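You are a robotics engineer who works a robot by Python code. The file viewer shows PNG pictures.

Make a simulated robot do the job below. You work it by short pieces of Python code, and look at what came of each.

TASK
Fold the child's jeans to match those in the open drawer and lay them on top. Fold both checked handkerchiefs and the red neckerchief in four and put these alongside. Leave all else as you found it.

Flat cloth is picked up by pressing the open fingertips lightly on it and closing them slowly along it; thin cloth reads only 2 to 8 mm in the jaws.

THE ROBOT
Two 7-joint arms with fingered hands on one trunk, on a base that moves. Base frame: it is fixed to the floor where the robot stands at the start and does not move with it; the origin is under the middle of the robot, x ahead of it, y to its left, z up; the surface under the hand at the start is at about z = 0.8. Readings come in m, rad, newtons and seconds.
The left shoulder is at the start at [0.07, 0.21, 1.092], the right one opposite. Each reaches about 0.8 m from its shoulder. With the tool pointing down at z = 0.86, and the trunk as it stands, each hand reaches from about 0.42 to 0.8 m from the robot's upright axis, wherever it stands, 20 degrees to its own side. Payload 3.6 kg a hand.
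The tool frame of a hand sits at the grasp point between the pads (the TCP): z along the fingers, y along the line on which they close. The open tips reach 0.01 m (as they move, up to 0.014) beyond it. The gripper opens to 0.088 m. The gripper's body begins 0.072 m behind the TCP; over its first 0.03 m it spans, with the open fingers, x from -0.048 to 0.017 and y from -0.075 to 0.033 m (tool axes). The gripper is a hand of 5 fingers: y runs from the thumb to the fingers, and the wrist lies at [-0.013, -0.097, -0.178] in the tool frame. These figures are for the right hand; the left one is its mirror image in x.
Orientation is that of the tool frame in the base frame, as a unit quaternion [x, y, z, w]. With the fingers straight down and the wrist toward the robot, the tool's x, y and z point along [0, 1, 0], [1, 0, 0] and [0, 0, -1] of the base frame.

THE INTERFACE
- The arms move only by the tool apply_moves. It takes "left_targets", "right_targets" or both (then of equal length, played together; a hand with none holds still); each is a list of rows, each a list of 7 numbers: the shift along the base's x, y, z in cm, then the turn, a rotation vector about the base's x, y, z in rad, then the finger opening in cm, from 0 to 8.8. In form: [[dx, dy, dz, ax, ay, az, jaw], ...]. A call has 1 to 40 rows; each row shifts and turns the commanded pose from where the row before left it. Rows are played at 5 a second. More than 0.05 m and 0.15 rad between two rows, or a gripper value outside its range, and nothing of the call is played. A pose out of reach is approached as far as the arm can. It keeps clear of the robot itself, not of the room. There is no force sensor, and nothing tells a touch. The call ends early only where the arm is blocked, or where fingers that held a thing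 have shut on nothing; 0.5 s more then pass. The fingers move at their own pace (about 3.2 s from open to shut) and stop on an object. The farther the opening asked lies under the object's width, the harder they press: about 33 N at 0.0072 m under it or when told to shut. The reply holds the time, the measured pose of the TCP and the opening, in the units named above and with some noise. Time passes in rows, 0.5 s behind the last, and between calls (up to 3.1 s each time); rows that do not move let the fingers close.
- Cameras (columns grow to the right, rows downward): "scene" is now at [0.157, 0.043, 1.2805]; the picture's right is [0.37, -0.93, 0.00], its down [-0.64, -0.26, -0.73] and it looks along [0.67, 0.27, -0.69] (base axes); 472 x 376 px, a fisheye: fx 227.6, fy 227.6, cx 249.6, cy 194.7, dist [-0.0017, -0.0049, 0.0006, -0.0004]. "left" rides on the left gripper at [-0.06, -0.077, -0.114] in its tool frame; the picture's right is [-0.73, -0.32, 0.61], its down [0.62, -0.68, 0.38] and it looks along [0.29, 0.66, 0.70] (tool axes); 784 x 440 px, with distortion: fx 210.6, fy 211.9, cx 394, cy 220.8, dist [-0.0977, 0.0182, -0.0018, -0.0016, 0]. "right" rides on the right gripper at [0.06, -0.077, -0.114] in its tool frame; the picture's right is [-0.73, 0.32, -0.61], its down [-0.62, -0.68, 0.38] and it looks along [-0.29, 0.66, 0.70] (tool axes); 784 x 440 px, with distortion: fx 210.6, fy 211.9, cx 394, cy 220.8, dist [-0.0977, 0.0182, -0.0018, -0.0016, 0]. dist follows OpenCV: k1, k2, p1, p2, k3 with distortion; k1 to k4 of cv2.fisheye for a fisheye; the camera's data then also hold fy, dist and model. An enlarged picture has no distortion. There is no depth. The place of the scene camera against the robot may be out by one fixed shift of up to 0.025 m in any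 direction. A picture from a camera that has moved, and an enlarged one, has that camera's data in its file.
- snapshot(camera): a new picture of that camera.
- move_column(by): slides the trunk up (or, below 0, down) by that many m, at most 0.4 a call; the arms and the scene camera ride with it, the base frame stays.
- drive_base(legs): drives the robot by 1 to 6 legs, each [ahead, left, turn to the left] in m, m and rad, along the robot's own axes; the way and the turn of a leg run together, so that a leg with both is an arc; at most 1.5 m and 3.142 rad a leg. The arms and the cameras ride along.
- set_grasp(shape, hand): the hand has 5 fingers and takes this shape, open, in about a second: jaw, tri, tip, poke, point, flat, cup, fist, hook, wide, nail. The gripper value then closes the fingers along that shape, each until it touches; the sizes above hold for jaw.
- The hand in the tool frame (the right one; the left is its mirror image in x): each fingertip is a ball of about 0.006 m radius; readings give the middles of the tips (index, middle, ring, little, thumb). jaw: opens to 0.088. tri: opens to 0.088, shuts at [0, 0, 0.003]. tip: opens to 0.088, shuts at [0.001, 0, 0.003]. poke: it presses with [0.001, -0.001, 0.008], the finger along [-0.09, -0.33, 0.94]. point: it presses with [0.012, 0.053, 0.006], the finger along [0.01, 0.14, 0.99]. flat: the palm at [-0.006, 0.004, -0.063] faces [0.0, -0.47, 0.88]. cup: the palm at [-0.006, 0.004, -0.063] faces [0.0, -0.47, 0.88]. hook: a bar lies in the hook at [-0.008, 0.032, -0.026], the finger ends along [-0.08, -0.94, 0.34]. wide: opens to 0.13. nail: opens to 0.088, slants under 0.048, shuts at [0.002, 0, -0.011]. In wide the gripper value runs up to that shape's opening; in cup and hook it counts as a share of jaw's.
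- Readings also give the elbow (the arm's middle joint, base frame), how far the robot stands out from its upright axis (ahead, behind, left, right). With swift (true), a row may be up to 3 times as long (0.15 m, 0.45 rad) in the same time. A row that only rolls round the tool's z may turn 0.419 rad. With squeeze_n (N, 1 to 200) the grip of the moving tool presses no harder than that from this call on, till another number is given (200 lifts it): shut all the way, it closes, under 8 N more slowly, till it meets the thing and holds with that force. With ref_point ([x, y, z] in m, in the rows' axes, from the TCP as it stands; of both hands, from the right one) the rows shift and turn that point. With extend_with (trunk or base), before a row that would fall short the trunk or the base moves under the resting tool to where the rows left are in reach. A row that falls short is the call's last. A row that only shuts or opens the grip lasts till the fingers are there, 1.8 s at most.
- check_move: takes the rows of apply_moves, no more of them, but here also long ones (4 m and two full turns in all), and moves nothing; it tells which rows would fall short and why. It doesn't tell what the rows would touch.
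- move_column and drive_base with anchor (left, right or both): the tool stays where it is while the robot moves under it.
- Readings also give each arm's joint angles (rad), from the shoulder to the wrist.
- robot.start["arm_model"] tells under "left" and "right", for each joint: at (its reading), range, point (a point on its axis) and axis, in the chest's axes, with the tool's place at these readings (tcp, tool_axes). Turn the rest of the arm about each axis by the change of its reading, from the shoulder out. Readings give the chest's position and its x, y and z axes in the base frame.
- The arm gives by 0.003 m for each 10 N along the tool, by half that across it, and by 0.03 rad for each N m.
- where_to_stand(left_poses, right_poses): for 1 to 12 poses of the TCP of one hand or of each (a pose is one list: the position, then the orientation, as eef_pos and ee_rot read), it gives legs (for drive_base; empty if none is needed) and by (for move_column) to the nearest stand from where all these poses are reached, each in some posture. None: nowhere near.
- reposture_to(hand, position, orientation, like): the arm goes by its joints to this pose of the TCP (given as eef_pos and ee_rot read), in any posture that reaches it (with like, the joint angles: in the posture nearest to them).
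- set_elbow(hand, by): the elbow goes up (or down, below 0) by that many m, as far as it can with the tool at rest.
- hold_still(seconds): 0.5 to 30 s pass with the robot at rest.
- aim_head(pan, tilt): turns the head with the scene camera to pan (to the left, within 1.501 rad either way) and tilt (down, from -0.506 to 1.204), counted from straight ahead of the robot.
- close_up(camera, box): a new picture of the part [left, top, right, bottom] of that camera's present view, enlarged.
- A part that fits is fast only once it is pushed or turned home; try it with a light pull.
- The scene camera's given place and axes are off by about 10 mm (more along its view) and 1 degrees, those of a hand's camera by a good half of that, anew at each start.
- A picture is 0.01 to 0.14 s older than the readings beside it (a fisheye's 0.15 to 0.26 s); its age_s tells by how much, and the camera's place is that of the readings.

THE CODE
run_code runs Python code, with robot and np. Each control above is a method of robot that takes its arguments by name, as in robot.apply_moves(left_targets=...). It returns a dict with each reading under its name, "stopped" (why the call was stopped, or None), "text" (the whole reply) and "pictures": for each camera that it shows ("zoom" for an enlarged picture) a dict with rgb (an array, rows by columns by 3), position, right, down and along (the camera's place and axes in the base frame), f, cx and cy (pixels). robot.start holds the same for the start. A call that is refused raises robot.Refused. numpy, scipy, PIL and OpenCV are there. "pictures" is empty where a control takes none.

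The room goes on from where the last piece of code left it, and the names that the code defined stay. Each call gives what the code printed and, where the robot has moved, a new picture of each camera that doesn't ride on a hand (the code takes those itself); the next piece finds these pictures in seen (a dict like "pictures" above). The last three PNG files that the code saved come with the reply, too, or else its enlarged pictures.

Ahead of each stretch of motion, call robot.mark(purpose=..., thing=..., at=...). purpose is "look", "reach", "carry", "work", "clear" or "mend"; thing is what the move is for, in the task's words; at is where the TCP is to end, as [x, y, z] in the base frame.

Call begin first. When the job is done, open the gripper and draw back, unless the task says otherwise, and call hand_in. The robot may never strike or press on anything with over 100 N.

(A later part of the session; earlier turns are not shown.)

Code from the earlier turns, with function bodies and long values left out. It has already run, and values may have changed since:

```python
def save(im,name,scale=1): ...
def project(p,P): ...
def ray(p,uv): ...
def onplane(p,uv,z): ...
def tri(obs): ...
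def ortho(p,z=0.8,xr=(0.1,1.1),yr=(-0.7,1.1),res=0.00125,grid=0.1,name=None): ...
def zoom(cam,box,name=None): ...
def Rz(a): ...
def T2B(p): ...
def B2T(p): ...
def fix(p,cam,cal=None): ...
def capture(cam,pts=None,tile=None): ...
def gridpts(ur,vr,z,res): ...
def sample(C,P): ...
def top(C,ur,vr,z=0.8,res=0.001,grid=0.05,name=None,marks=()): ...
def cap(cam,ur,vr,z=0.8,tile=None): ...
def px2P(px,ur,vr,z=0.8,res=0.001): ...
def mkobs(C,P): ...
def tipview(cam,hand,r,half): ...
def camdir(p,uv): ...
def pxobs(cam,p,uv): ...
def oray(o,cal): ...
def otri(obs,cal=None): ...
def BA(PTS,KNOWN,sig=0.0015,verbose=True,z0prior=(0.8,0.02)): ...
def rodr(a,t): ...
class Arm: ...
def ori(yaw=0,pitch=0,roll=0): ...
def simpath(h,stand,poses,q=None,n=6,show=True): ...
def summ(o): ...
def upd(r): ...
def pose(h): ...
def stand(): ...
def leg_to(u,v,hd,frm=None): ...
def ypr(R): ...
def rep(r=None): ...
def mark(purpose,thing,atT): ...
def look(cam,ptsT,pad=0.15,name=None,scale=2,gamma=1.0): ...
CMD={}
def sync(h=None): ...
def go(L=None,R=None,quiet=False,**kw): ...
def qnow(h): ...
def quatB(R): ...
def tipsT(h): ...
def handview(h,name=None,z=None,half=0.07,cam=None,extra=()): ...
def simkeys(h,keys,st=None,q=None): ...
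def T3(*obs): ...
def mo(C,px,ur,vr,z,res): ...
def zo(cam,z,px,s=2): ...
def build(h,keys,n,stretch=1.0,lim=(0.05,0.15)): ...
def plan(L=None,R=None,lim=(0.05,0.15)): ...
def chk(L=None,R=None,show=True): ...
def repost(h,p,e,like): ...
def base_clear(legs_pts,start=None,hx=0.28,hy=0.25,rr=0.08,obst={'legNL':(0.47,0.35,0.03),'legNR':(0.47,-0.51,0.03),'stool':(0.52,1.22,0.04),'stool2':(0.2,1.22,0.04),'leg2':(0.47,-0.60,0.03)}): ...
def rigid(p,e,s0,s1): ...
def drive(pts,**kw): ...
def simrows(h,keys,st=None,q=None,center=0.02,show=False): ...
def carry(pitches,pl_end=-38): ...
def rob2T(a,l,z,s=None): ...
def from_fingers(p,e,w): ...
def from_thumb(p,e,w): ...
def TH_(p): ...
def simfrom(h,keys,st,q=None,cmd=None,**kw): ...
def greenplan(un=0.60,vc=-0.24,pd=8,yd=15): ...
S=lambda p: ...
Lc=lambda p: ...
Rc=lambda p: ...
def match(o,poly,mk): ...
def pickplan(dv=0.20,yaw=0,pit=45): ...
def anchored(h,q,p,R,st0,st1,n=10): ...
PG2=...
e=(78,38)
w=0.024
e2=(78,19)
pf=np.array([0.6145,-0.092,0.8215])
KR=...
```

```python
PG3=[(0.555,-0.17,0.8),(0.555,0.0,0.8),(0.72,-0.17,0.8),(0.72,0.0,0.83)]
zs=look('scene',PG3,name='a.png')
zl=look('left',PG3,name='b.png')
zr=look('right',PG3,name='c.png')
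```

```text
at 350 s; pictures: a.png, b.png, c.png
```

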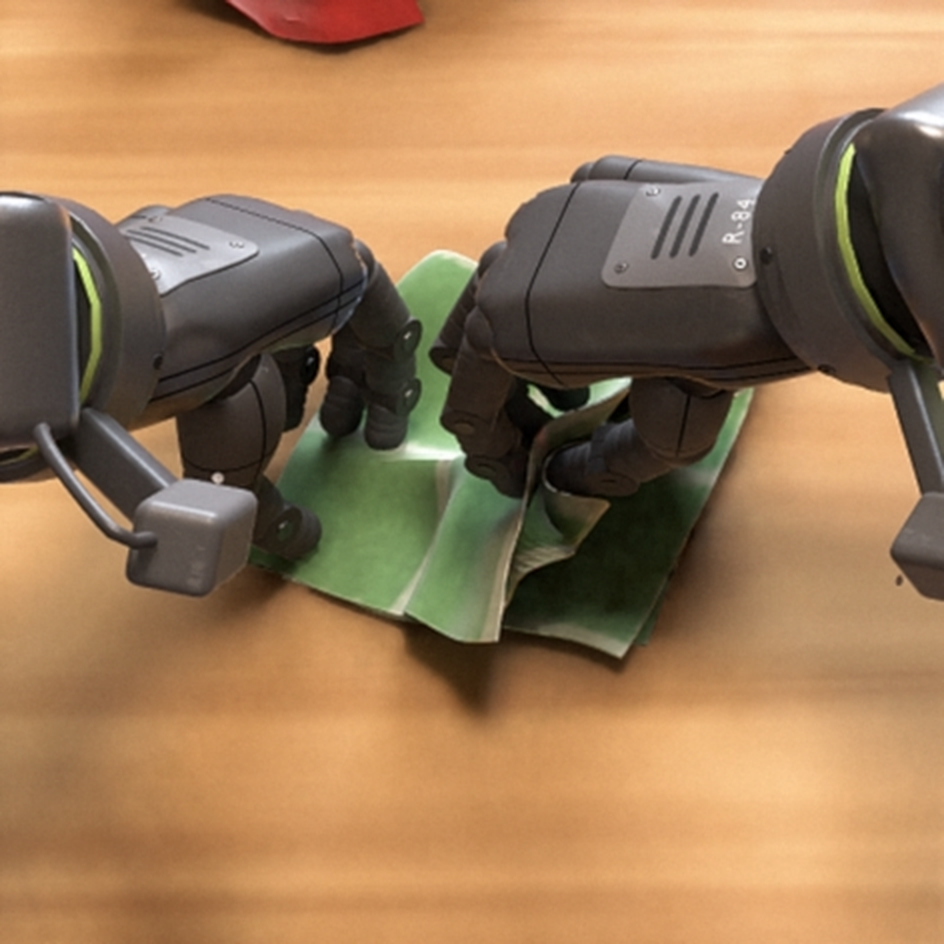

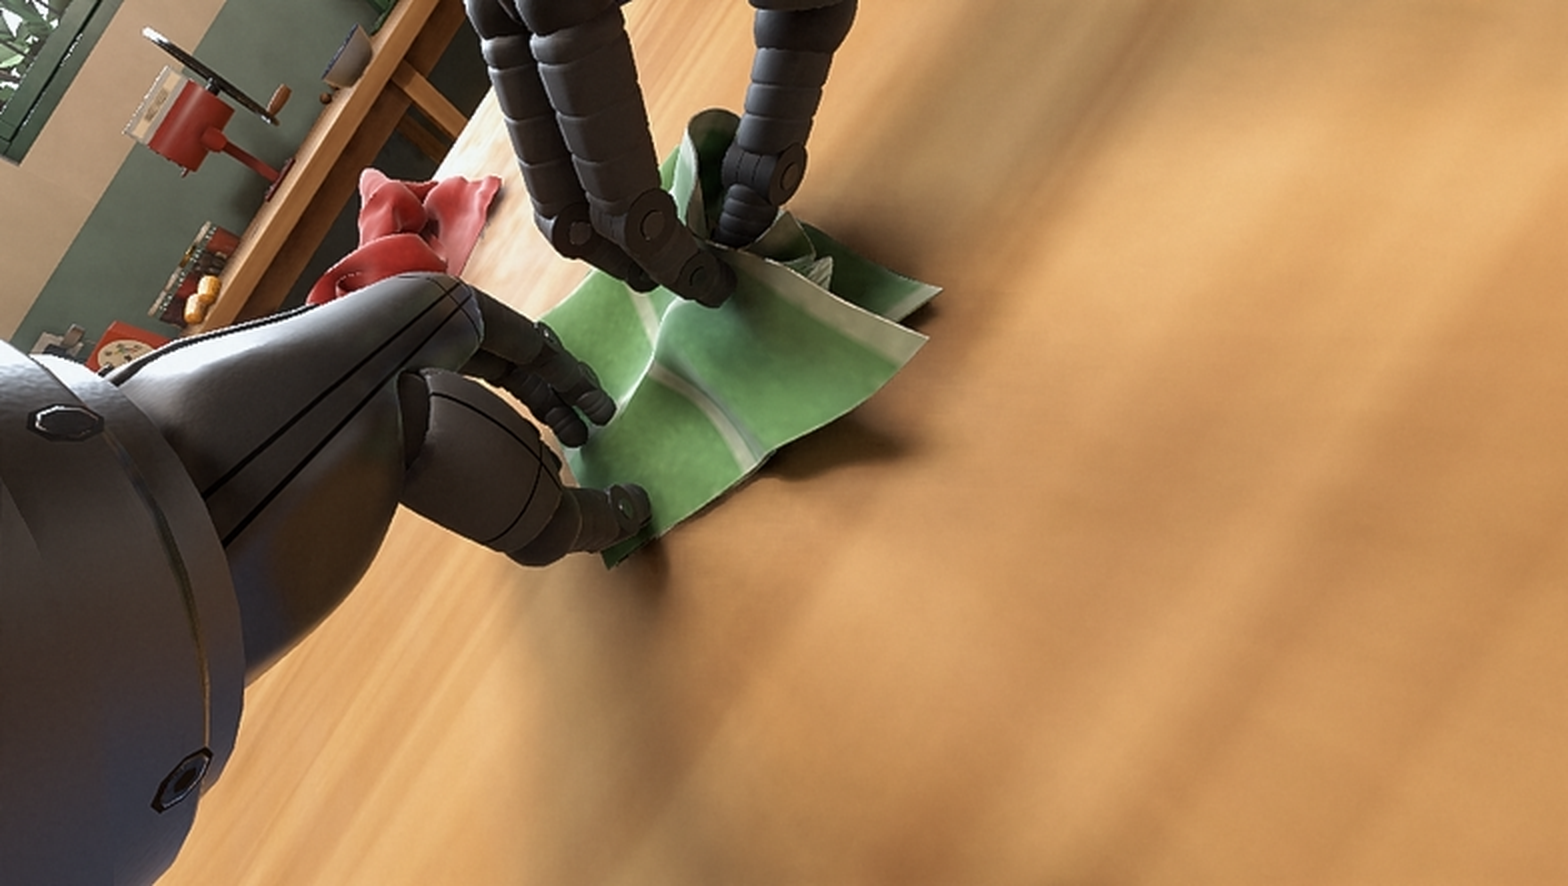

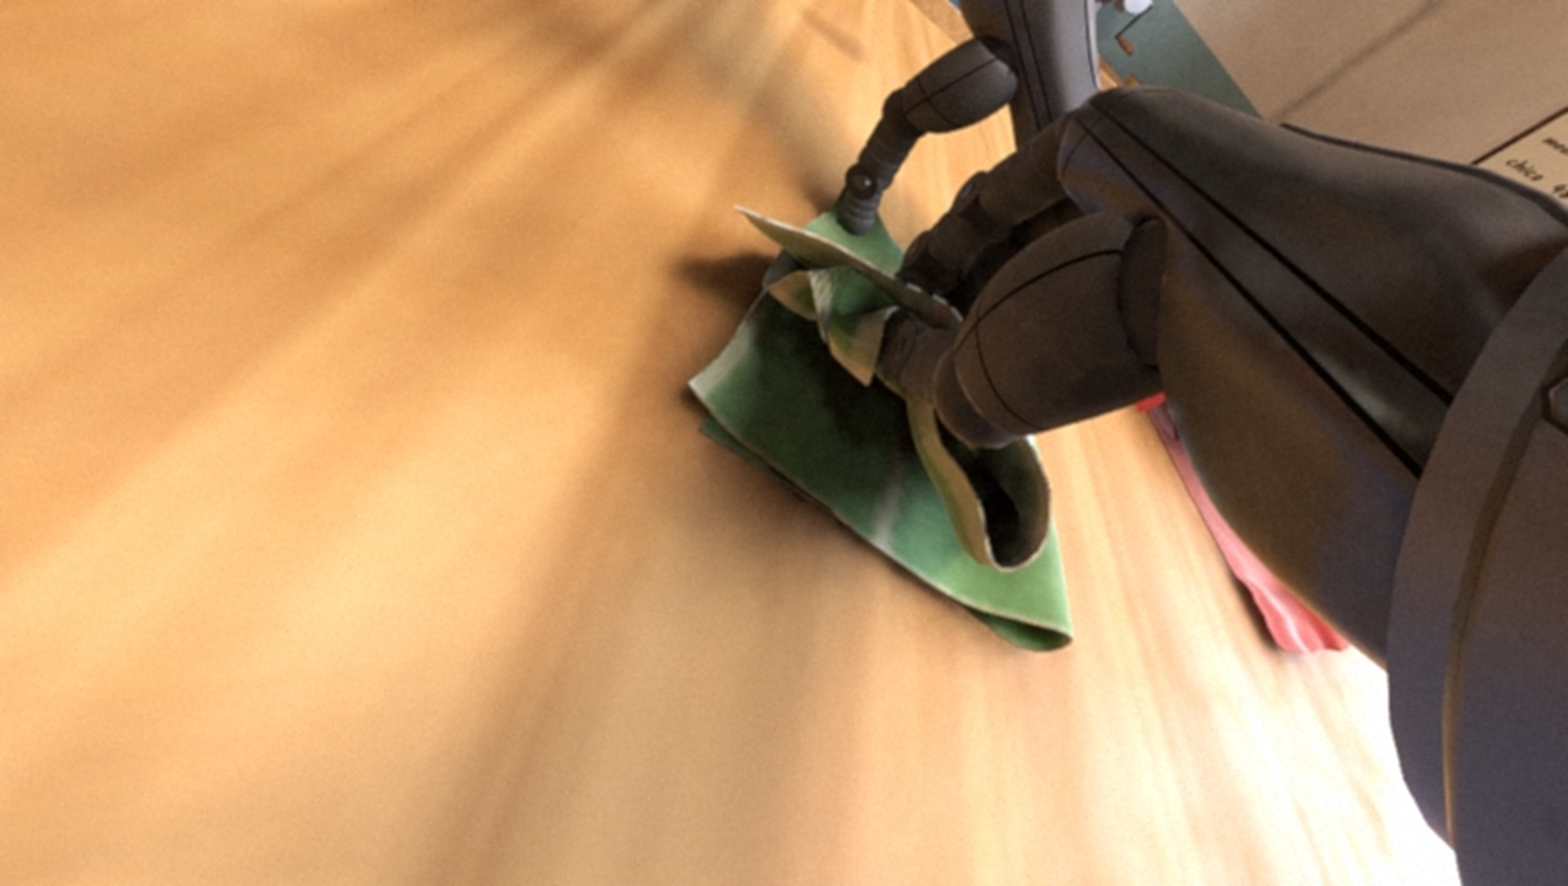

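```python
nrm=np.array([np.cos(np.radians(75)),np.sin(np.radians(75)),0]); F0=np.array([0.635,-0.02,0.806])
def arcp(th,r): 
    t=np.radians(th); return F0-nrm*r*np.cos(t)+np.array([0,0,r*np.sin(t)])
L=[(2,(0.628,-0.025,0.835),(-22,1),0.05),(3,(0.60,0.07,0.90),(-22,1),0.05),(4,(0.56,0.22,0.92),(-20,2),0.04),(11,None,None,None)]
R=[(3,None,None,None),(2,arcp(32,0.100),(78,18),None),(2,arcp(50,0.106),(77,14),None),(2,arcp(70,0.110),(76,10),None),(2,arcp(90,0.112),(75,5),None),(3,arcp(112,0.113),(75,0),None),(3,arcp(134,0.114),(75,-5),None),(3,arcp(152,0.114),(75,-8),None)]
for k in R: print(k)
print(chk(L,R))
simrows('right',R,show=True)
```

```text
(3, None, None, None)
(2, array([ 0.6130509 , -0.10191516,  0.85899193]), (78, 18), None)
(2, array([ 0.61736524, -0.08581383,  0.88720071]), (77, 14), None)
(2, array([ 0.62526265, -0.05634027,  0.90936619]), (76, 10), None)
(2, array([ 0.635, -0.02 ,  0.918]), (75, 5), None)
(3, array([0.64595595, 0.02088817, 0.91077178]), (75, 0), None)
(3, array([0.65549615, 0.05649268, 0.88800474]), (75, -5), None)
(3, array([0.6610517 , 0.07722625, 0.85951976]), (75, -8), None)
check (21 rows): right hand would fall short: row 15, 16, 17, 18, 19, 20, 21 (row 15: joint 2 at its end (1 is at the shoulder); short by 0.009 m and 0.017 rad; no clear posture reaches the last pose from here; it does with the base 0.141 m ahead and 0.141 to the left; with extend_with the robot looks for a place from which the rows are in reach)
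False
right err 0.086 margin 0.00 j2 q6 -0.89..-0.36 q2max 0.24 elbow zmin 1.06 end [ 1.25 -0.4  -1.54  0.6   1.39 -0.85 -0.27] [ 0.43 -0.31  1.09]
[[ 1.17  0.24 -1.67  1.33  1.73 -0.36 -0.59]
 [ 1.17  0.24 -1.66  1.33  1.73 -0.37 -0.58]
 [ 1.17  0.24 -1.66  1.33  1.72 -0.37 -0.58]
 [ 1.2   0.24 -1.67  1.35  1.7  -0.37 -0.53]
 [ 1.25  0.24 -1.7   1.37  1.67 -0.39 -0.45]
 [ 1.3   0.21 -1.72  1.38  1.64 -0.42 -0.35]
 [ 1.35  0.17 -1.73  1.36  1.61 -0.46 -0.27]
 [ 1.39  0.11 -1.73  1.31  1.61 -0.51 -0.22]
 [ 1.41  0.04 -1.72  1.24  1.63 -0.57 -0.21]
 [ 1.43 -0.05 -1.71  1.13  1.65 -0.63 -0.22]
 [ 1.43 -0.15 -1.69  0.99  1.68 -0.7  -0.26]
 [ 1.42 -0.24 -1.67  0.84  1.71 -0.75 -0.32]
 [ 1.4  -0.35 -1.64  0.66  1.74 -0.8  -0.41]
 [ 1.37 -0.4  -1.57  0.58  1.66 -0.85 -0.43]
 [ 1.32 -0.4  -1.44  0.58  1.46 -0.89 -0.38]
 [ 1.31 -0.4  -1.48  0.57  1.46 -0.88 -0.34]
 [ 1.3  -0.4  -1.52  0.59  1.46 -0.87 -0.31]
 [ 1.28 -0.4  -1.5   0.58  1.4  -0.87 -0.29]
 [ 1.26 -0.4  -1.53  0.59  1.4  -0.86 -0.28]
 [ 1.25 -0.4  -1.54  0.6   1.39 -0.85 -0.27]]
at 350 s; pictures: scene
```

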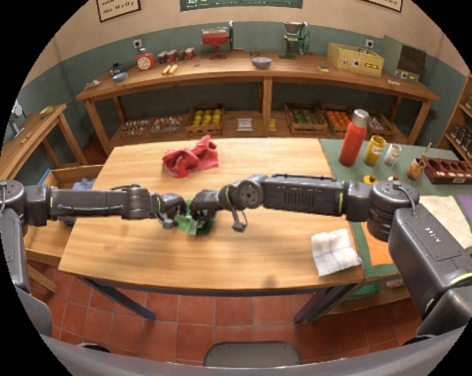

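```python
for st1 in [(0.2,-0.1,0,1.178),(0.22,-0.07,0,1.178),(0.25,-0.05,0,1.178)]:
    print(st1, base_clear([st1[:3]])[1])
    q=anchored('right',qnow('right'),CMD['right'][0],CMD['right'][1],stand(),np.array(st1))
    simfrom('right',R[1:],st1,q=q,cmd=CMD['right'])
```

```text
(0.2, -0.1, 0, 1.178) {'legNL': 0.179, 'legNR': 0.078, 'stool': 1.036, 'stool2': 1.03, 'leg2': 0.138}
right anchored err 0.000 [ 1.19  0.77 -1.8   1.92  1.45 -0.24 -0.37]
right err 0.000 margin 0.35 j2 q6 -0.88..-0.28 q2max 0.77 elbow zmin 1.09 end [ 1.34 -0.05 -1.7   1.27  1.37 -0.88  0.05] [ 0.56 -0.27  1.11]
(0.22, -0.07, 0, 1.178) {'legNL': 0.145, 'legNR': 0.078, 'stool': 1.004, 'stool2': 1.0, 'leg2': 0.138}
right anchored err 0.000 [ 1.19  0.88 -1.83  2.01  1.49 -0.22 -0.45]
right err 0.000 margin 0.41 j4 q6 -0.89..-0.26 q2max 0.89 elbow zmin 1.09 end [ 1.35  0.07 -1.72  1.47  1.29 -0.89  0.16] [ 0.59 -0.27  1.11]
(0.25, -0.05, 0, 1.178) {'legNL': 0.121, 'legNR': 0.078, 'stool': 0.982, 'stool2': 0.98, 'leg2': 0.138}
right anchored err 0.000 [ 1.21  0.97 -1.91  2.11  1.36 -0.18 -0.36]
right err 0.000 margin 0.29 j4 q6 -0.93..-0.23 q2max 0.99 elbow zmin 1.10 end [ 1.33  0.15 -1.71  1.65  1.18 -0.93  0.27] [ 0.61 -0.28  1.1 ]
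at 350 s; pictures: none, as the robot has not moved
```

```python
L=[(2,(0.628,-0.025,0.835),(-22,1),0.05),(3,(0.585,0.05,0.90),(-22,1),0.045),(6,(0.50,0.13,0.93),(-20,2),0.03)]
R=[(3,None,None,None),(2,arcp(32,0.100),(78,18),None),(2,arcp(50,0.106),(77,14),None),(2,arcp(70,0.109),(76,10),None),(2,arcp(88,0.110),(75,5),None)]
if chk(L,R):
    mark('mend','green checked handkerchief',arcp(88,0.11))
    go(L,R)
    PG3=[(0.555,-0.17,0.8),(0.555,0.0,0.8),(0.72,-0.17,0.8),(0.72,0.0,0.83),(0.635,-0.02,0.93)]
    zs=look('scene',PG3,name='a.png'); zl=look('left',PG3,name='b.png'); zr=look('right',PG3,name='c.png')
```

```text
check (11 rows): every row is in reach
left dev mm [-0.5 -0.6 -1. ] deg [ 0.   0.3 -0. ]
right dev mm [-0.7 -0.8  0.2] deg [ 0.1  0.  -0. ]
left [0.4995 0.1294 0.929 ] [-20.    1.7  -0.1] w 0.0299 q [ 1.86  1.84 -2.07  2.24  1.3  -0.77  0.12] elbow [0.13 0.27 1.15]
right [ 0.6333 -0.0245  0.9161] [75.   5.1  0.1] w 0.0088 q [ 1.42 -0.11 -1.66  1.05  1.61 -0.71 -0.21] elbow [ 0.48 -0.39  1.13]
stand [ 0.11  -0.241 -0.229  1.177] t 353.8
at 354 s; pictures: scene, a.png, b.png, c.png
```

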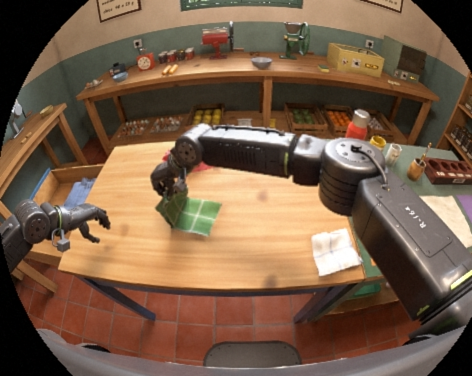

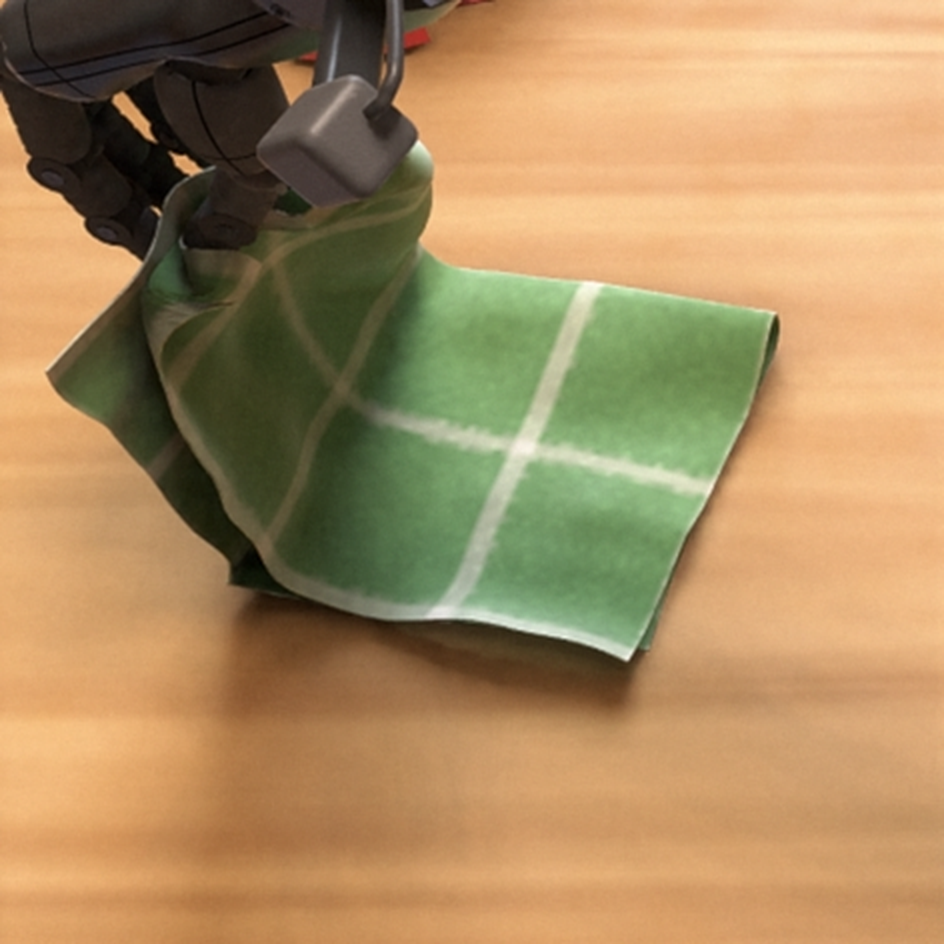

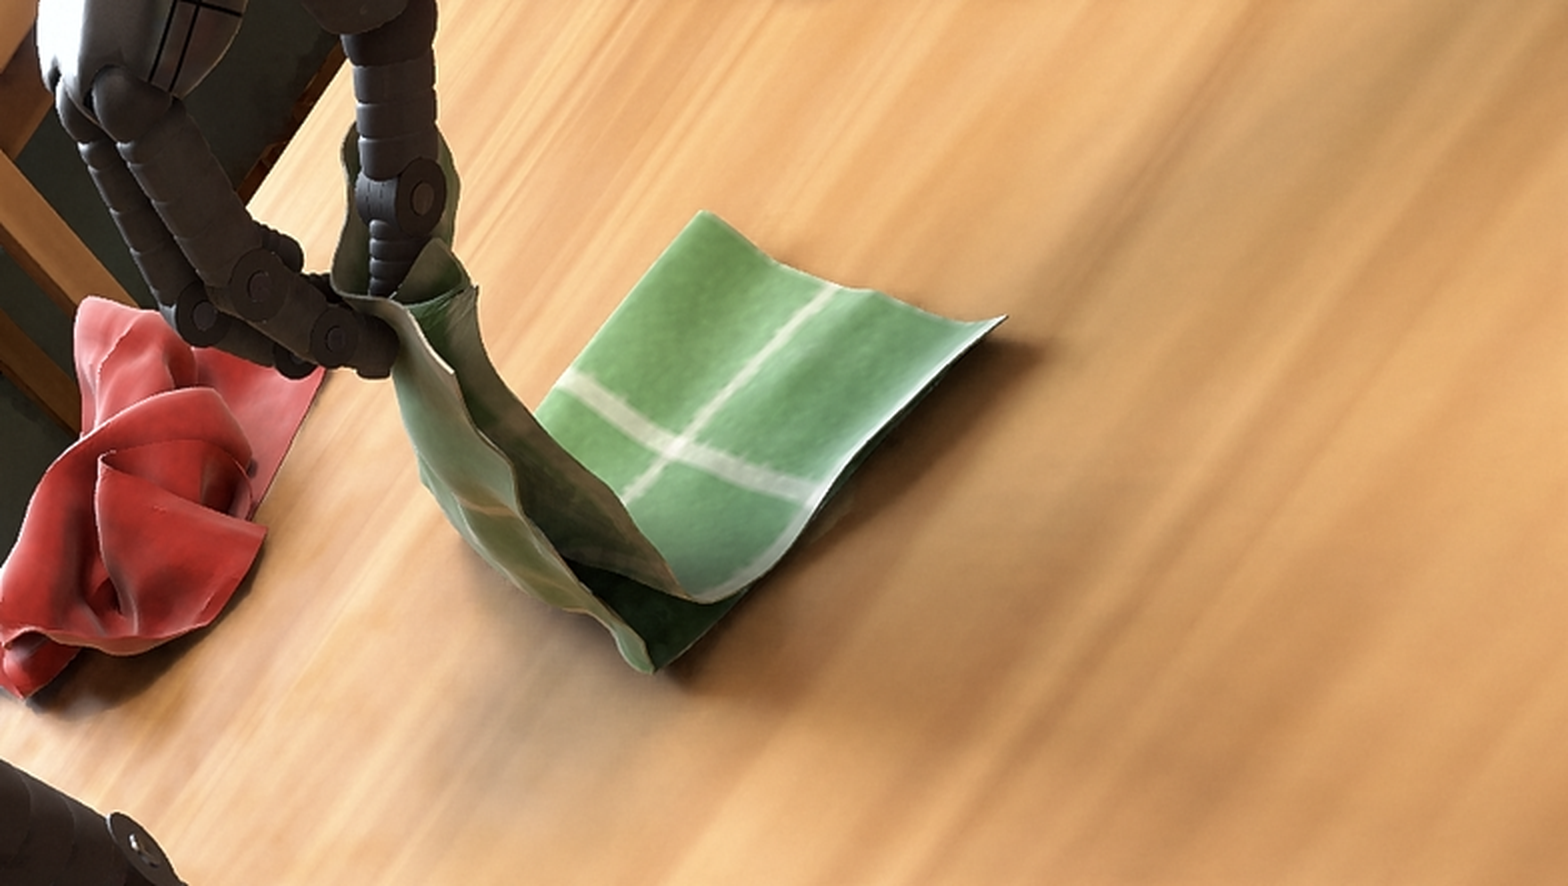

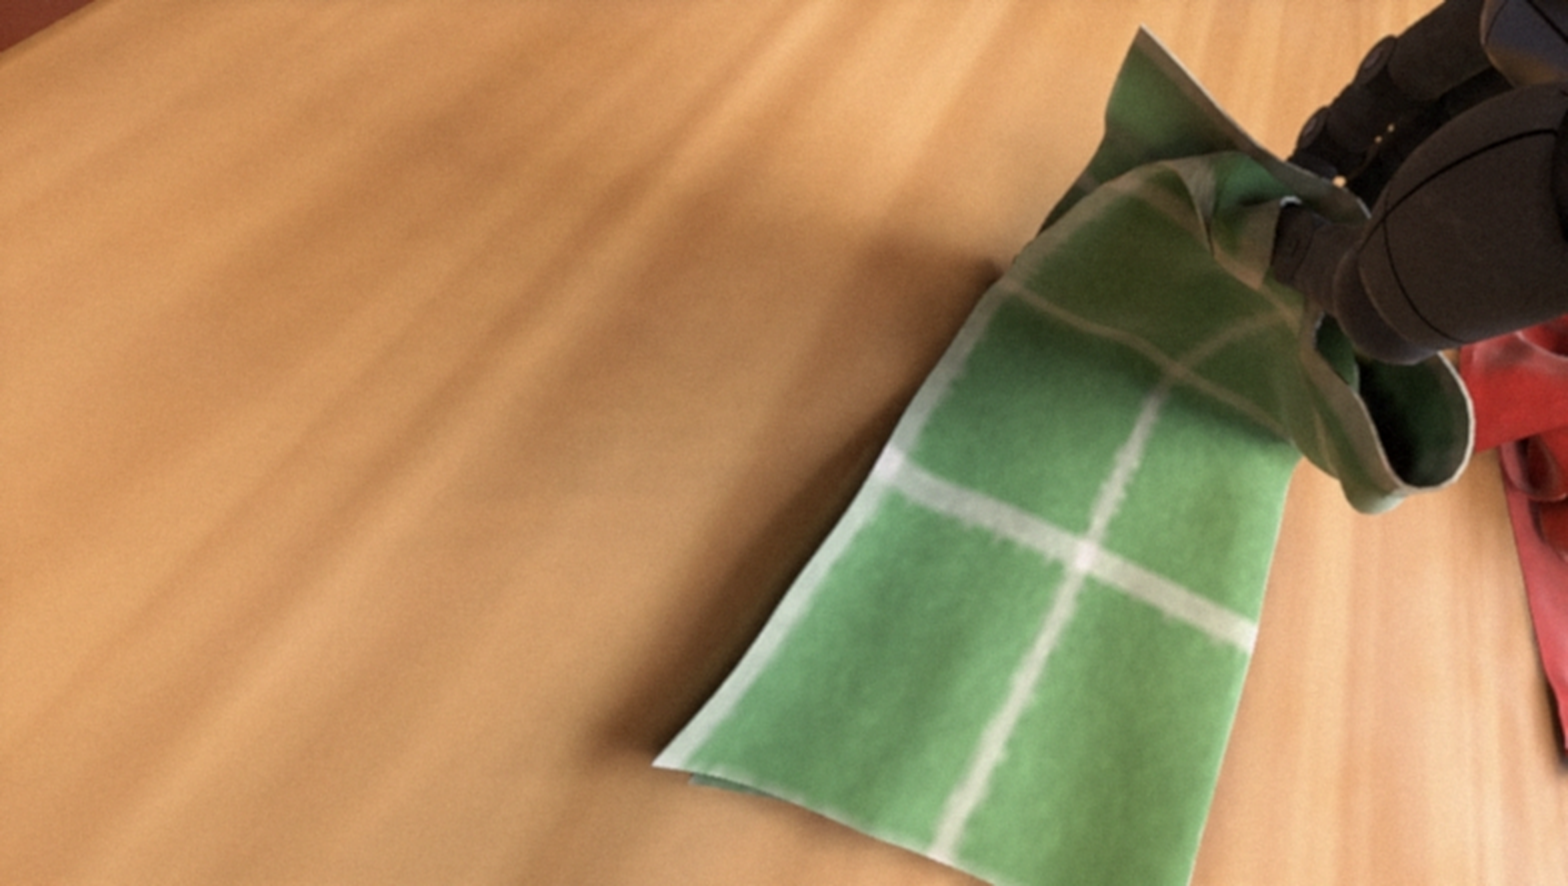

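```python
print('quarter x',T3(S((525,450)),Rc((1085,555)),Lc((680,450))))
print('centre x',T3(S((345,395)),Rc((1175,372))))
print('3/4 x',T3(S((270,265)),Rc((1290,312))))
print('centre near',T3(S((265,540)),Rc((1010,285))))
print('quarter near',T3(S((440,612)),Rc((888,468)),Lc((815,497))))
print('2nd corner',T3(S((630,660)),Rc((653,766)),Lc((1008,316))))
print('4th corner',T3(S((48,375)),Rc((1141,27)),Lc((452,372))))
print('outer fold',T3(S((230,582)),Lc((655,672))))
print('far corner',T3(S((775,312)),Lc((703,210))))
print(tipsT('right'))
z1=look('right',[(0.60,-0.02,0.93),(0.60,-0.02,0.87),(0.70,-0.05,0.93),(0.70,-0.05,0.87),(0.58,0.0,0.92)],name='a.png',gamma=0.6)
z2=look('left',[(0.60,-0.02,0.93),(0.60,-0.02,0.87),(0.70,-0.05,0.93),(0.70,-0.05,0.87),(0.58,0.0,0.92)],name='b.png',gamma=0.6)
z3=look('scene',[(0.60,-0.02,0.93),(0.60,-0.02,0.87),(0.70,-0.05,0.93),(0.70,-0.05,0.87),(0.58,0.0,0.92)],name='c.png',gamma=0.6)
```

```text
quarter x (array([ 0.647, -0.081,  0.8  ]), array([1.2, 1.1, 0.2]))
centre x (array([ 0.651, -0.034,  0.824]), array([0.7, 0.7]))
3/4 x (array([ 0.655, -0.026,  0.878]), array([0.2, 0.2]))
centre near (array([ 0.593, -0.027,  0.837]), array([0.2, 0.2]))
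quarter near (array([ 0.589, -0.068,  0.806]), array([0.7, 1.3, 1. ]))
2nd corner (array([ 0.572, -0.122,  0.808]), array([1.2, 1.1, 0.3]))
4th corner (array([ 0.584, -0.001,  0.922]), array([0.5, 0.9, 1. ]))
outer fold (array([ 0.6  , -0.008,  0.807]), array([0.4, 0.4]))
far corner (array([ 0.685, -0.155,  0.816]), array([0.8, 0.8]))
[[ 0.631317   -0.01501399  0.91546698]
 [ 0.64530349 -0.01883814  0.91514483]
 [ 0.65683656 -0.02564495  0.91712365]
 [ 0.66828147 -0.02739703  0.92545637]
 [ 0.63182797 -0.02662536  0.91478507]]
at 354 s; pictures: a.png, b.png, c.png
```

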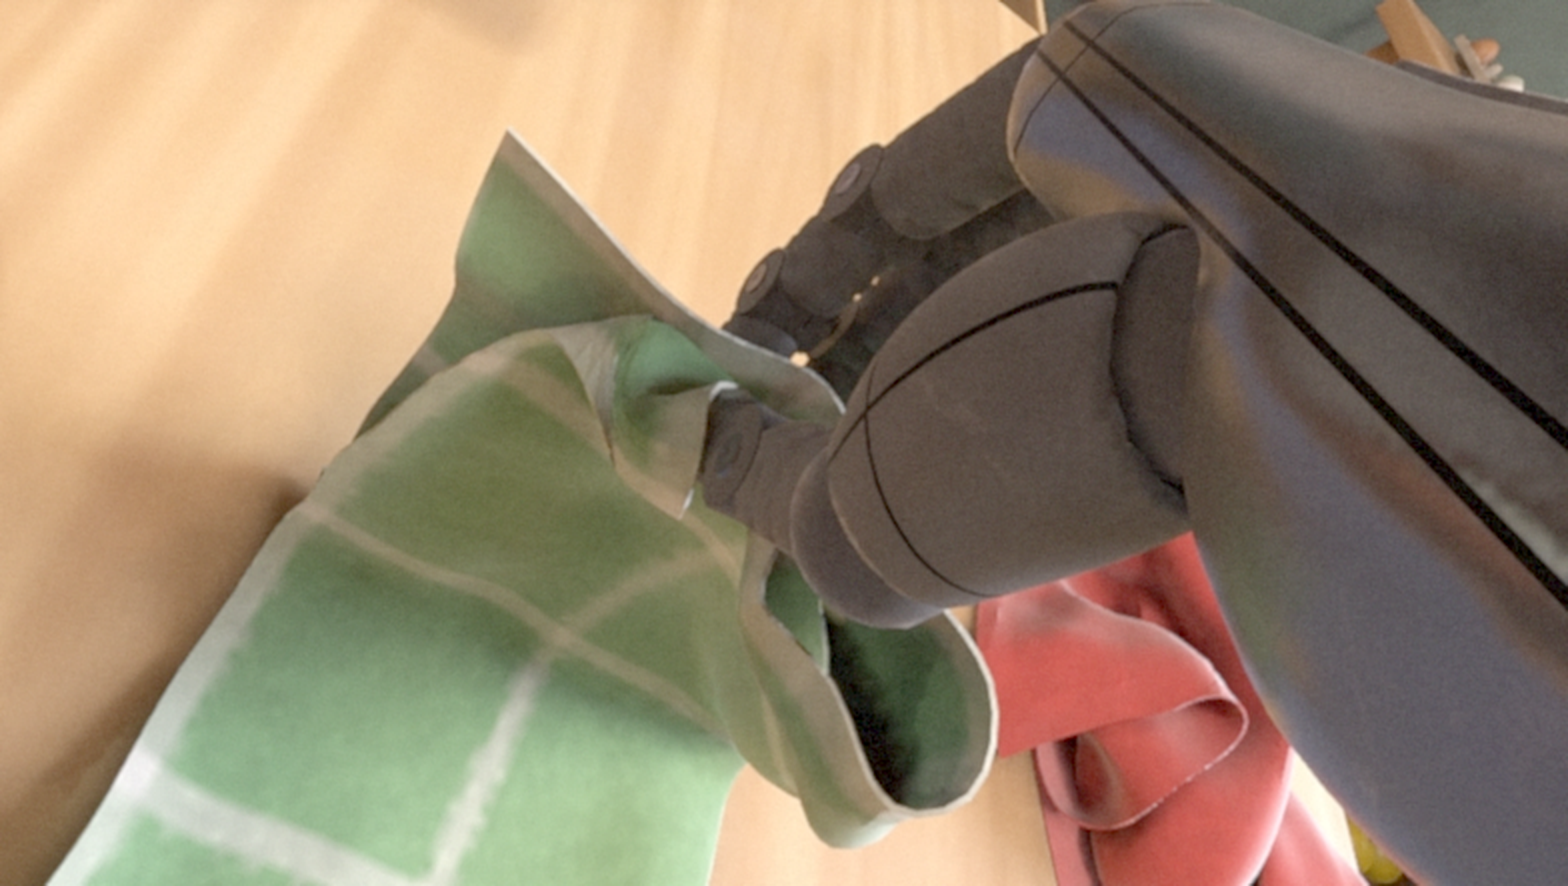

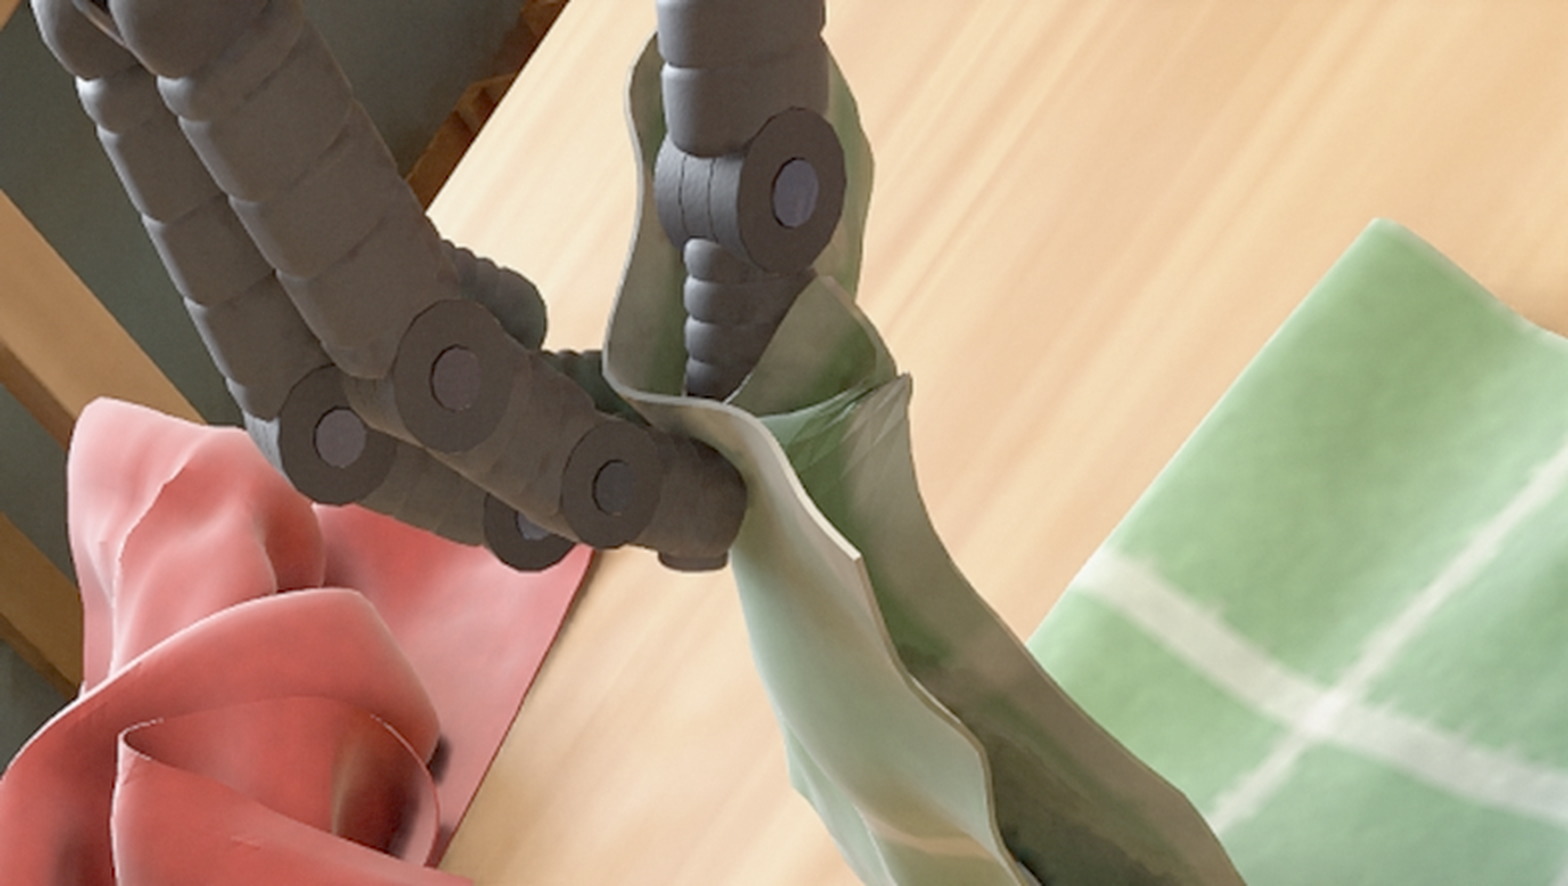

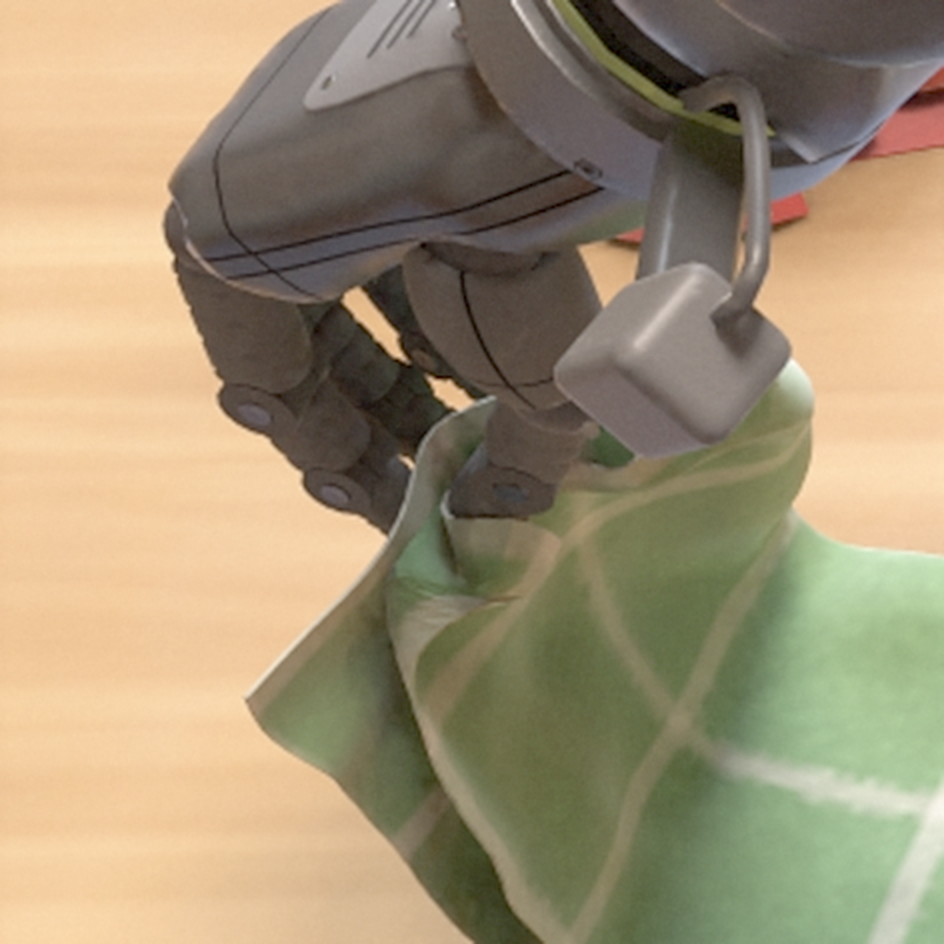

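```python
mark('mend','green checked handkerchief',arcp(150,0.11))
r=drive([(0.22,-0.07,0)],anchor='right')
R=[(3,arcp(112,0.109),(75,0),None),(3,arcp(134,0.108),(75,-5),None),(3,arcp(152,0.107),(75,-8),None)]
if not r.get('stopped') and chk(None,R):
    go(None,R)
PG3=[(0.555,-0.17,0.8),(0.555,0.09,0.8),(0.72,-0.17,0.8),(0.72,0.07,0.87)]
zs=look('scene',PG3,name='a.png'); zl=look('left',PG3,name='b.png'); zr=look('right',PG3,name='c.png')
```

```text
{'legNL': 0.145, 'legNR': 0.078, 'stool': 1.004, 'stool2': 1.0, 'leg2': 0.138}
left [0.6097 0.302  0.9289] [-19.9   1.7  -0.1] w 0.0299 q [ 1.86  1.84 -2.07  2.23  1.3  -0.77  0.11] elbow [0.24 0.44 1.15]
right [ 0.6339 -0.0255  0.9162] [75.1  5.1  0.1] w 0.0088 q [ 1.5   0.55 -1.79  2.02  1.2  -0.65  0.3 ] elbow [ 0.56 -0.42  1.15]
stand [ 0.222 -0.073 -0.172  1.177] t 358.6
check (9 rows): every row is in reach
right dev mm [-0.9 -0.9  0.6] deg [-0.2  0.2  0.2]
left [0.6094 0.3021 0.9289] [-19.9   1.7  -0.1] w 0.0299 q [ 1.86  1.84 -2.07  2.23  1.3  -0.77  0.12] elbow [0.24 0.44 1.15]
right [0.6585 0.0703 0.8568] [75.2 -8.3  0.2] w 0.0088 q [ 1.44  0.08 -1.83  1.52  1.35 -0.8   0.21] elbow [ 0.59 -0.28  1.13]
stand [ 0.222 -0.073 -0.172  1.177] t 360.8
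at 361 s; pictures: scene, a.png, b.png, c.png
```

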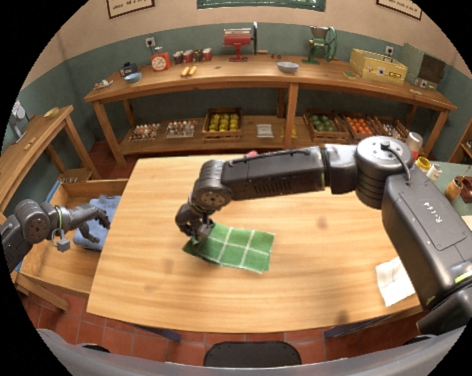

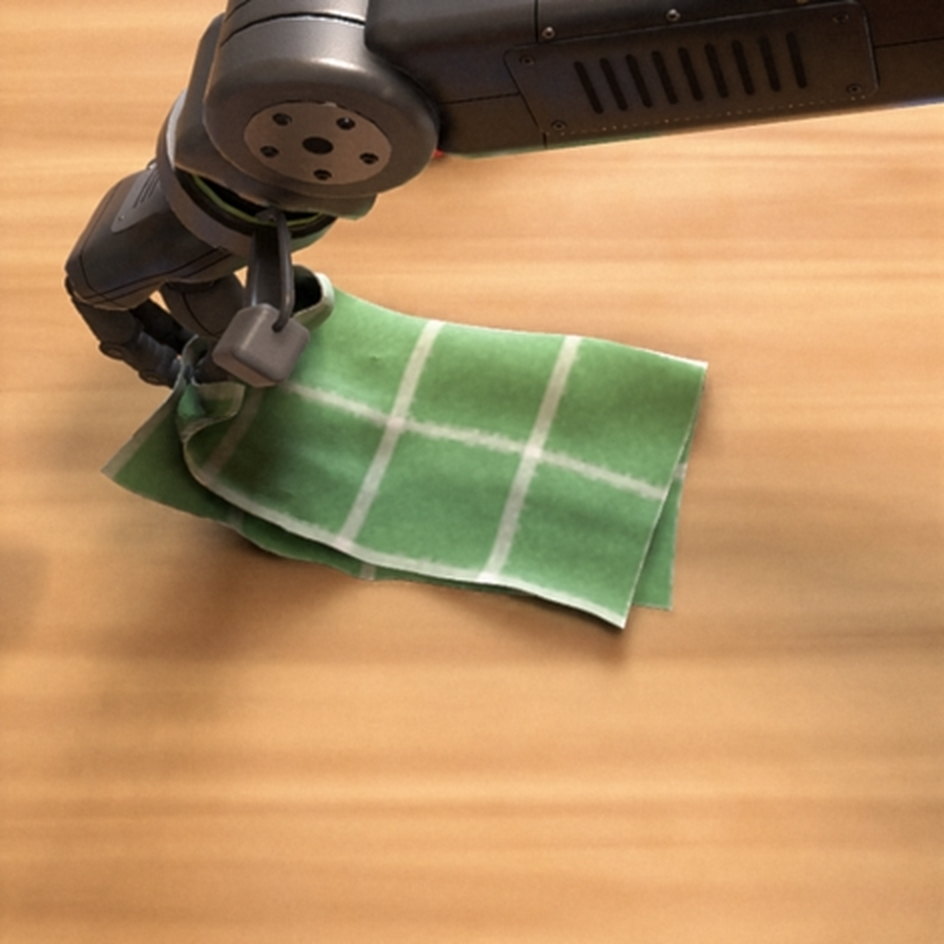

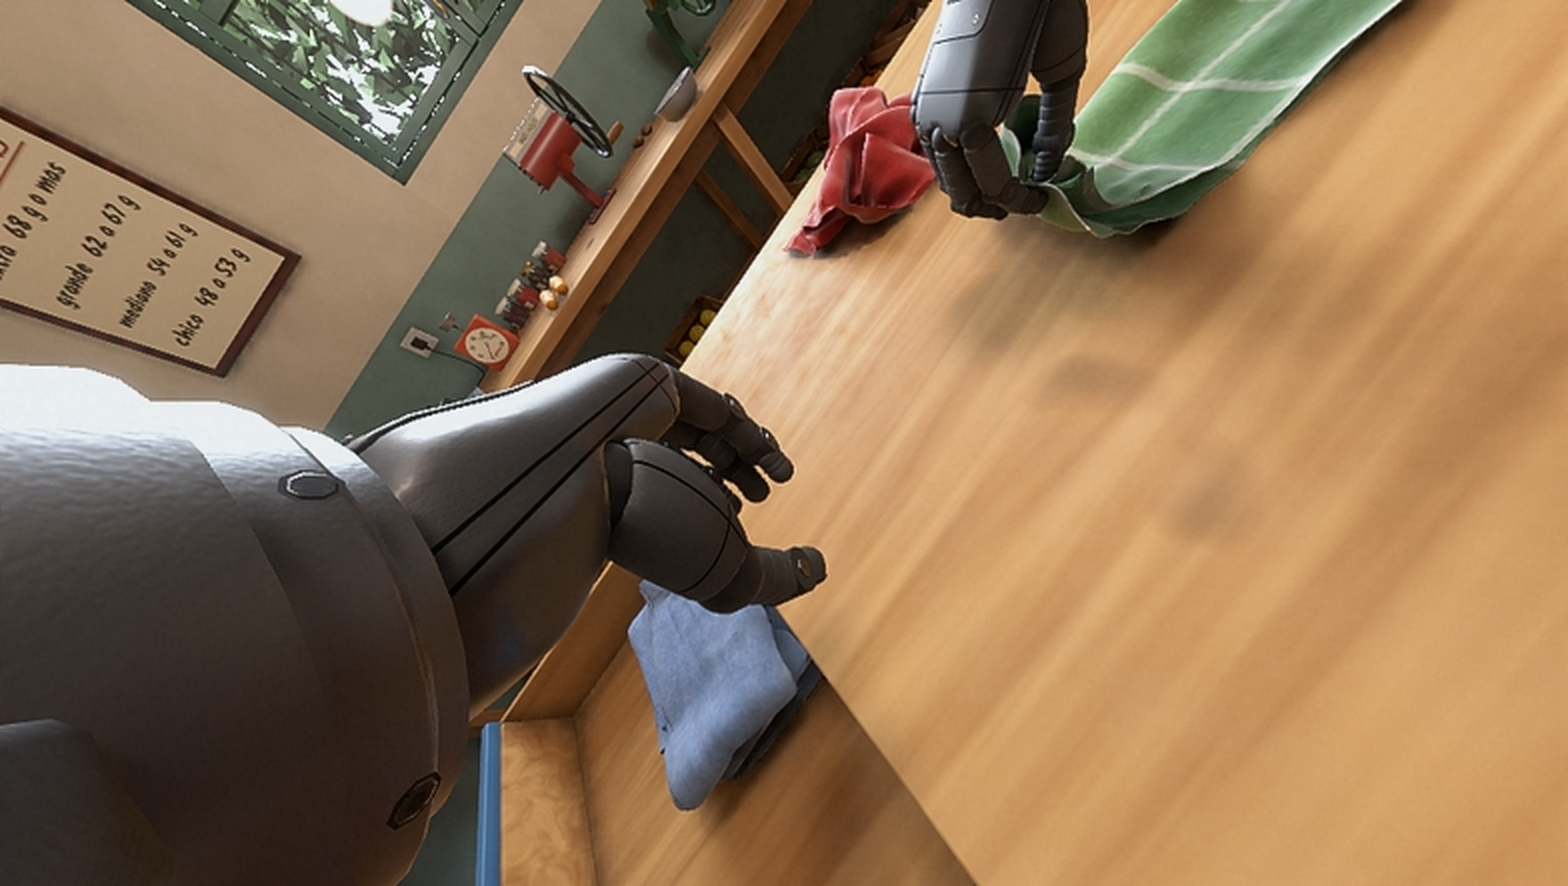

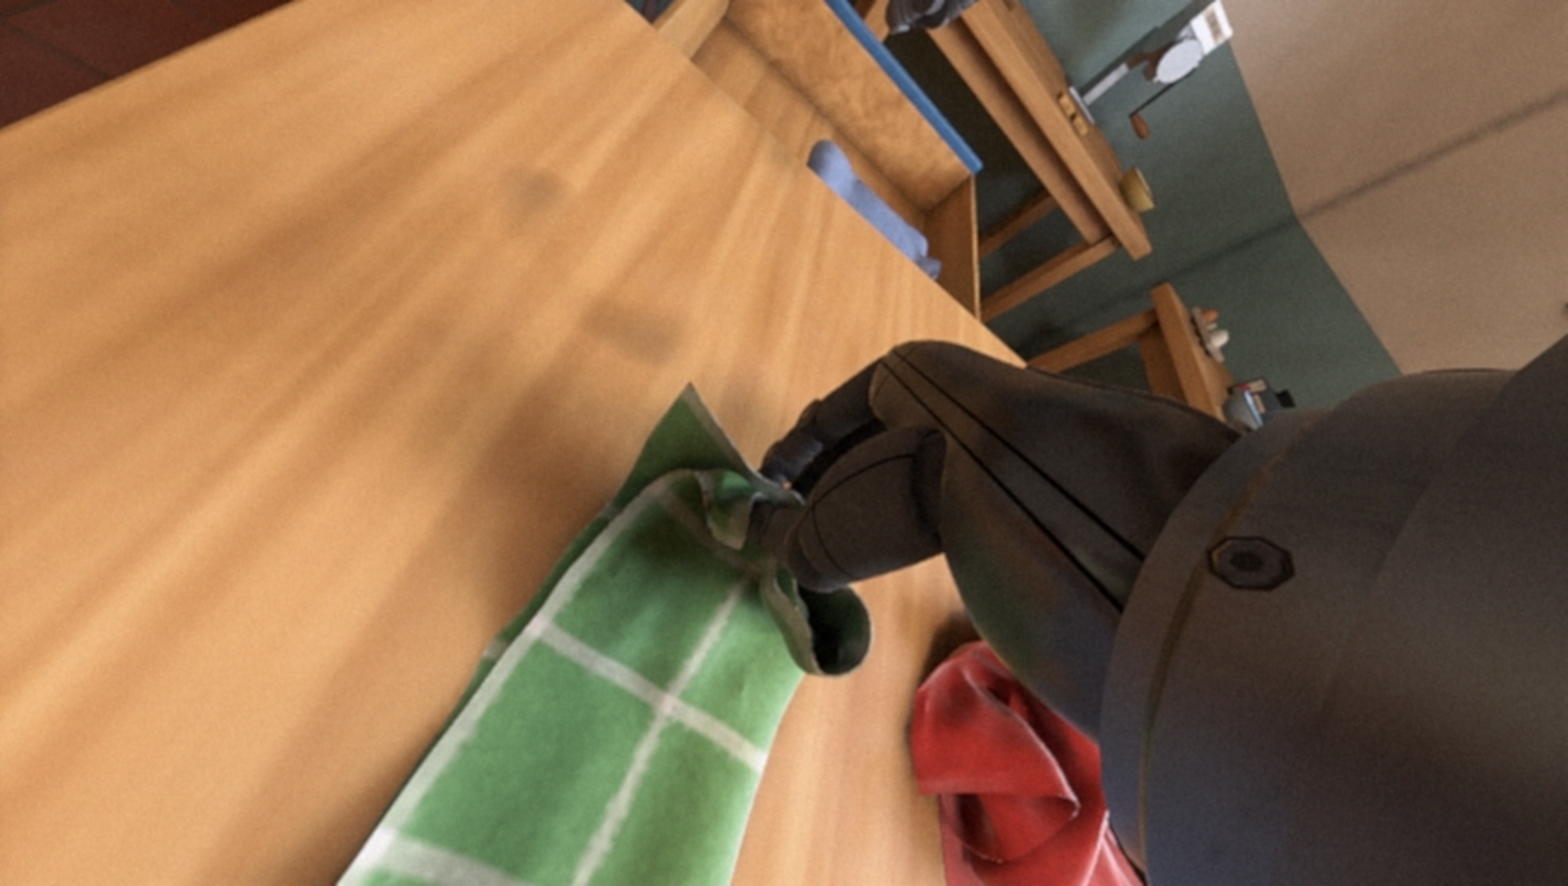

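```python
f=lambda px,z=0.805: onplane(fix(zs,'scene'),np.array(px)/2-0.5,z)
for nme,px,z in [('1st corner',(672,608),0.803),('2nd corner',(624,628),0.81),('far corner',(707,363),0.812),('2nd quarter near',(488,578),0.81),('2nd centre near',(343,545),0.81),('3/4 near',(207,475),0.82),('1st centre near',(368,578),0.803),('quarter far',(573,338),0.81),('centre far',(437,321),0.81),('1st mid hem',(686,468),0.803),('2nd mid hem',(667,495),0.808)]:
    print(nme,f(px,z))
print('4th corner',T3(S((101,471)),Rc((690,383))))
print('3rd corner',T3(S((237,413)),Rc((740,548))))
print('centre x',T3(S((397,422)),Rc((668,703))))
print('centre near',T3(S((343,545)),Rc((540,628))))
print('centre far',T3(S((437,321)),Rc((765,765))))
print('1st centre near',T3(S((368,578)),Rc((490,648))))
print('3/4 near',T3(S((207,475)),Rc((655,488))))
print('quarter near',T3(S((488,578)),Rc((375,845))))
print(tipsT('right'))
C=cap('scene',(0.52,0.76),(-0.2,0.12)); top(C,(0.52,0.76),(-0.2,0.12),z=0.807,res=0.0003,grid=0.02,name='a.png')
z1=look('right',[(0.61,0.07,0.87),(0.61,0.04,0.82),(0.71,0.04,0.87),(0.71,0.02,0.82),(0.60,0.09,0.86)],name='b.png',gamma=0.6)
z3=look('scene',[(0.61,0.07,0.87),(0.61,0.04,0.82),(0.71,0.04,0.87),(0.71,0.02,0.82),(0.60,0.09,0.86)],name='c.png',gamma=0.6)
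```

```text
1st corner [0.58661693 0.0801251  0.803     ]
2nd corner [0.5704473  0.09541022 0.81      ]
far corner [0.69349726 0.0932033  0.812     ]
2nd quarter near [0.57288184 0.15203952 0.81      ]
2nd centre near [0.56766537 0.21207657 0.81      ]
3/4 near [0.57424191 0.27412677 0.82      ]
1st centre near [0.5606529  0.19898985 0.803     ]
quarter far [0.68869377 0.1533243  0.81      ]
centre far [0.67823595 0.21434728 0.81      ]
1st mid hem [0.64663044 0.08994149 0.803     ]
2nd mid hem [0.62985671 0.09405231 0.808     ]
4th corner (array([0.613, 0.103, 0.861]), array([0.6, 0.6]))
3rd corner (array([0.694, 0.077, 0.761]), array([1.9, 1.9]))
centre x (array([ 0.663, -0.   ,  0.802]), array([1.5, 1.5]))
centre near (array([0.606, 0.017, 0.809]), array([0.4, 0.4]))
centre far (array([ 0.714, -0.017,  0.803]), array([1.2, 1.2]))
1st centre near (array([0.595, 0.008, 0.801]), array([0.9, 0.9]))
3/4 near (array([0.617, 0.066, 0.85 ]), array([0.3, 0.3]))
quarter near (array([ 0.592, -0.041,  0.805]), array([1.5, 1.5]))
[[0.6553697  0.07920283 0.85346243]
 [0.67035522 0.07562902 0.85386508]
 [0.68206218 0.06940073 0.85658824]
 [0.69401102 0.06951173 0.86437944]
 [0.65697014 0.06799201 0.8560732 ]]
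at 361 s; pictures: a.png, b.png, c.png
```

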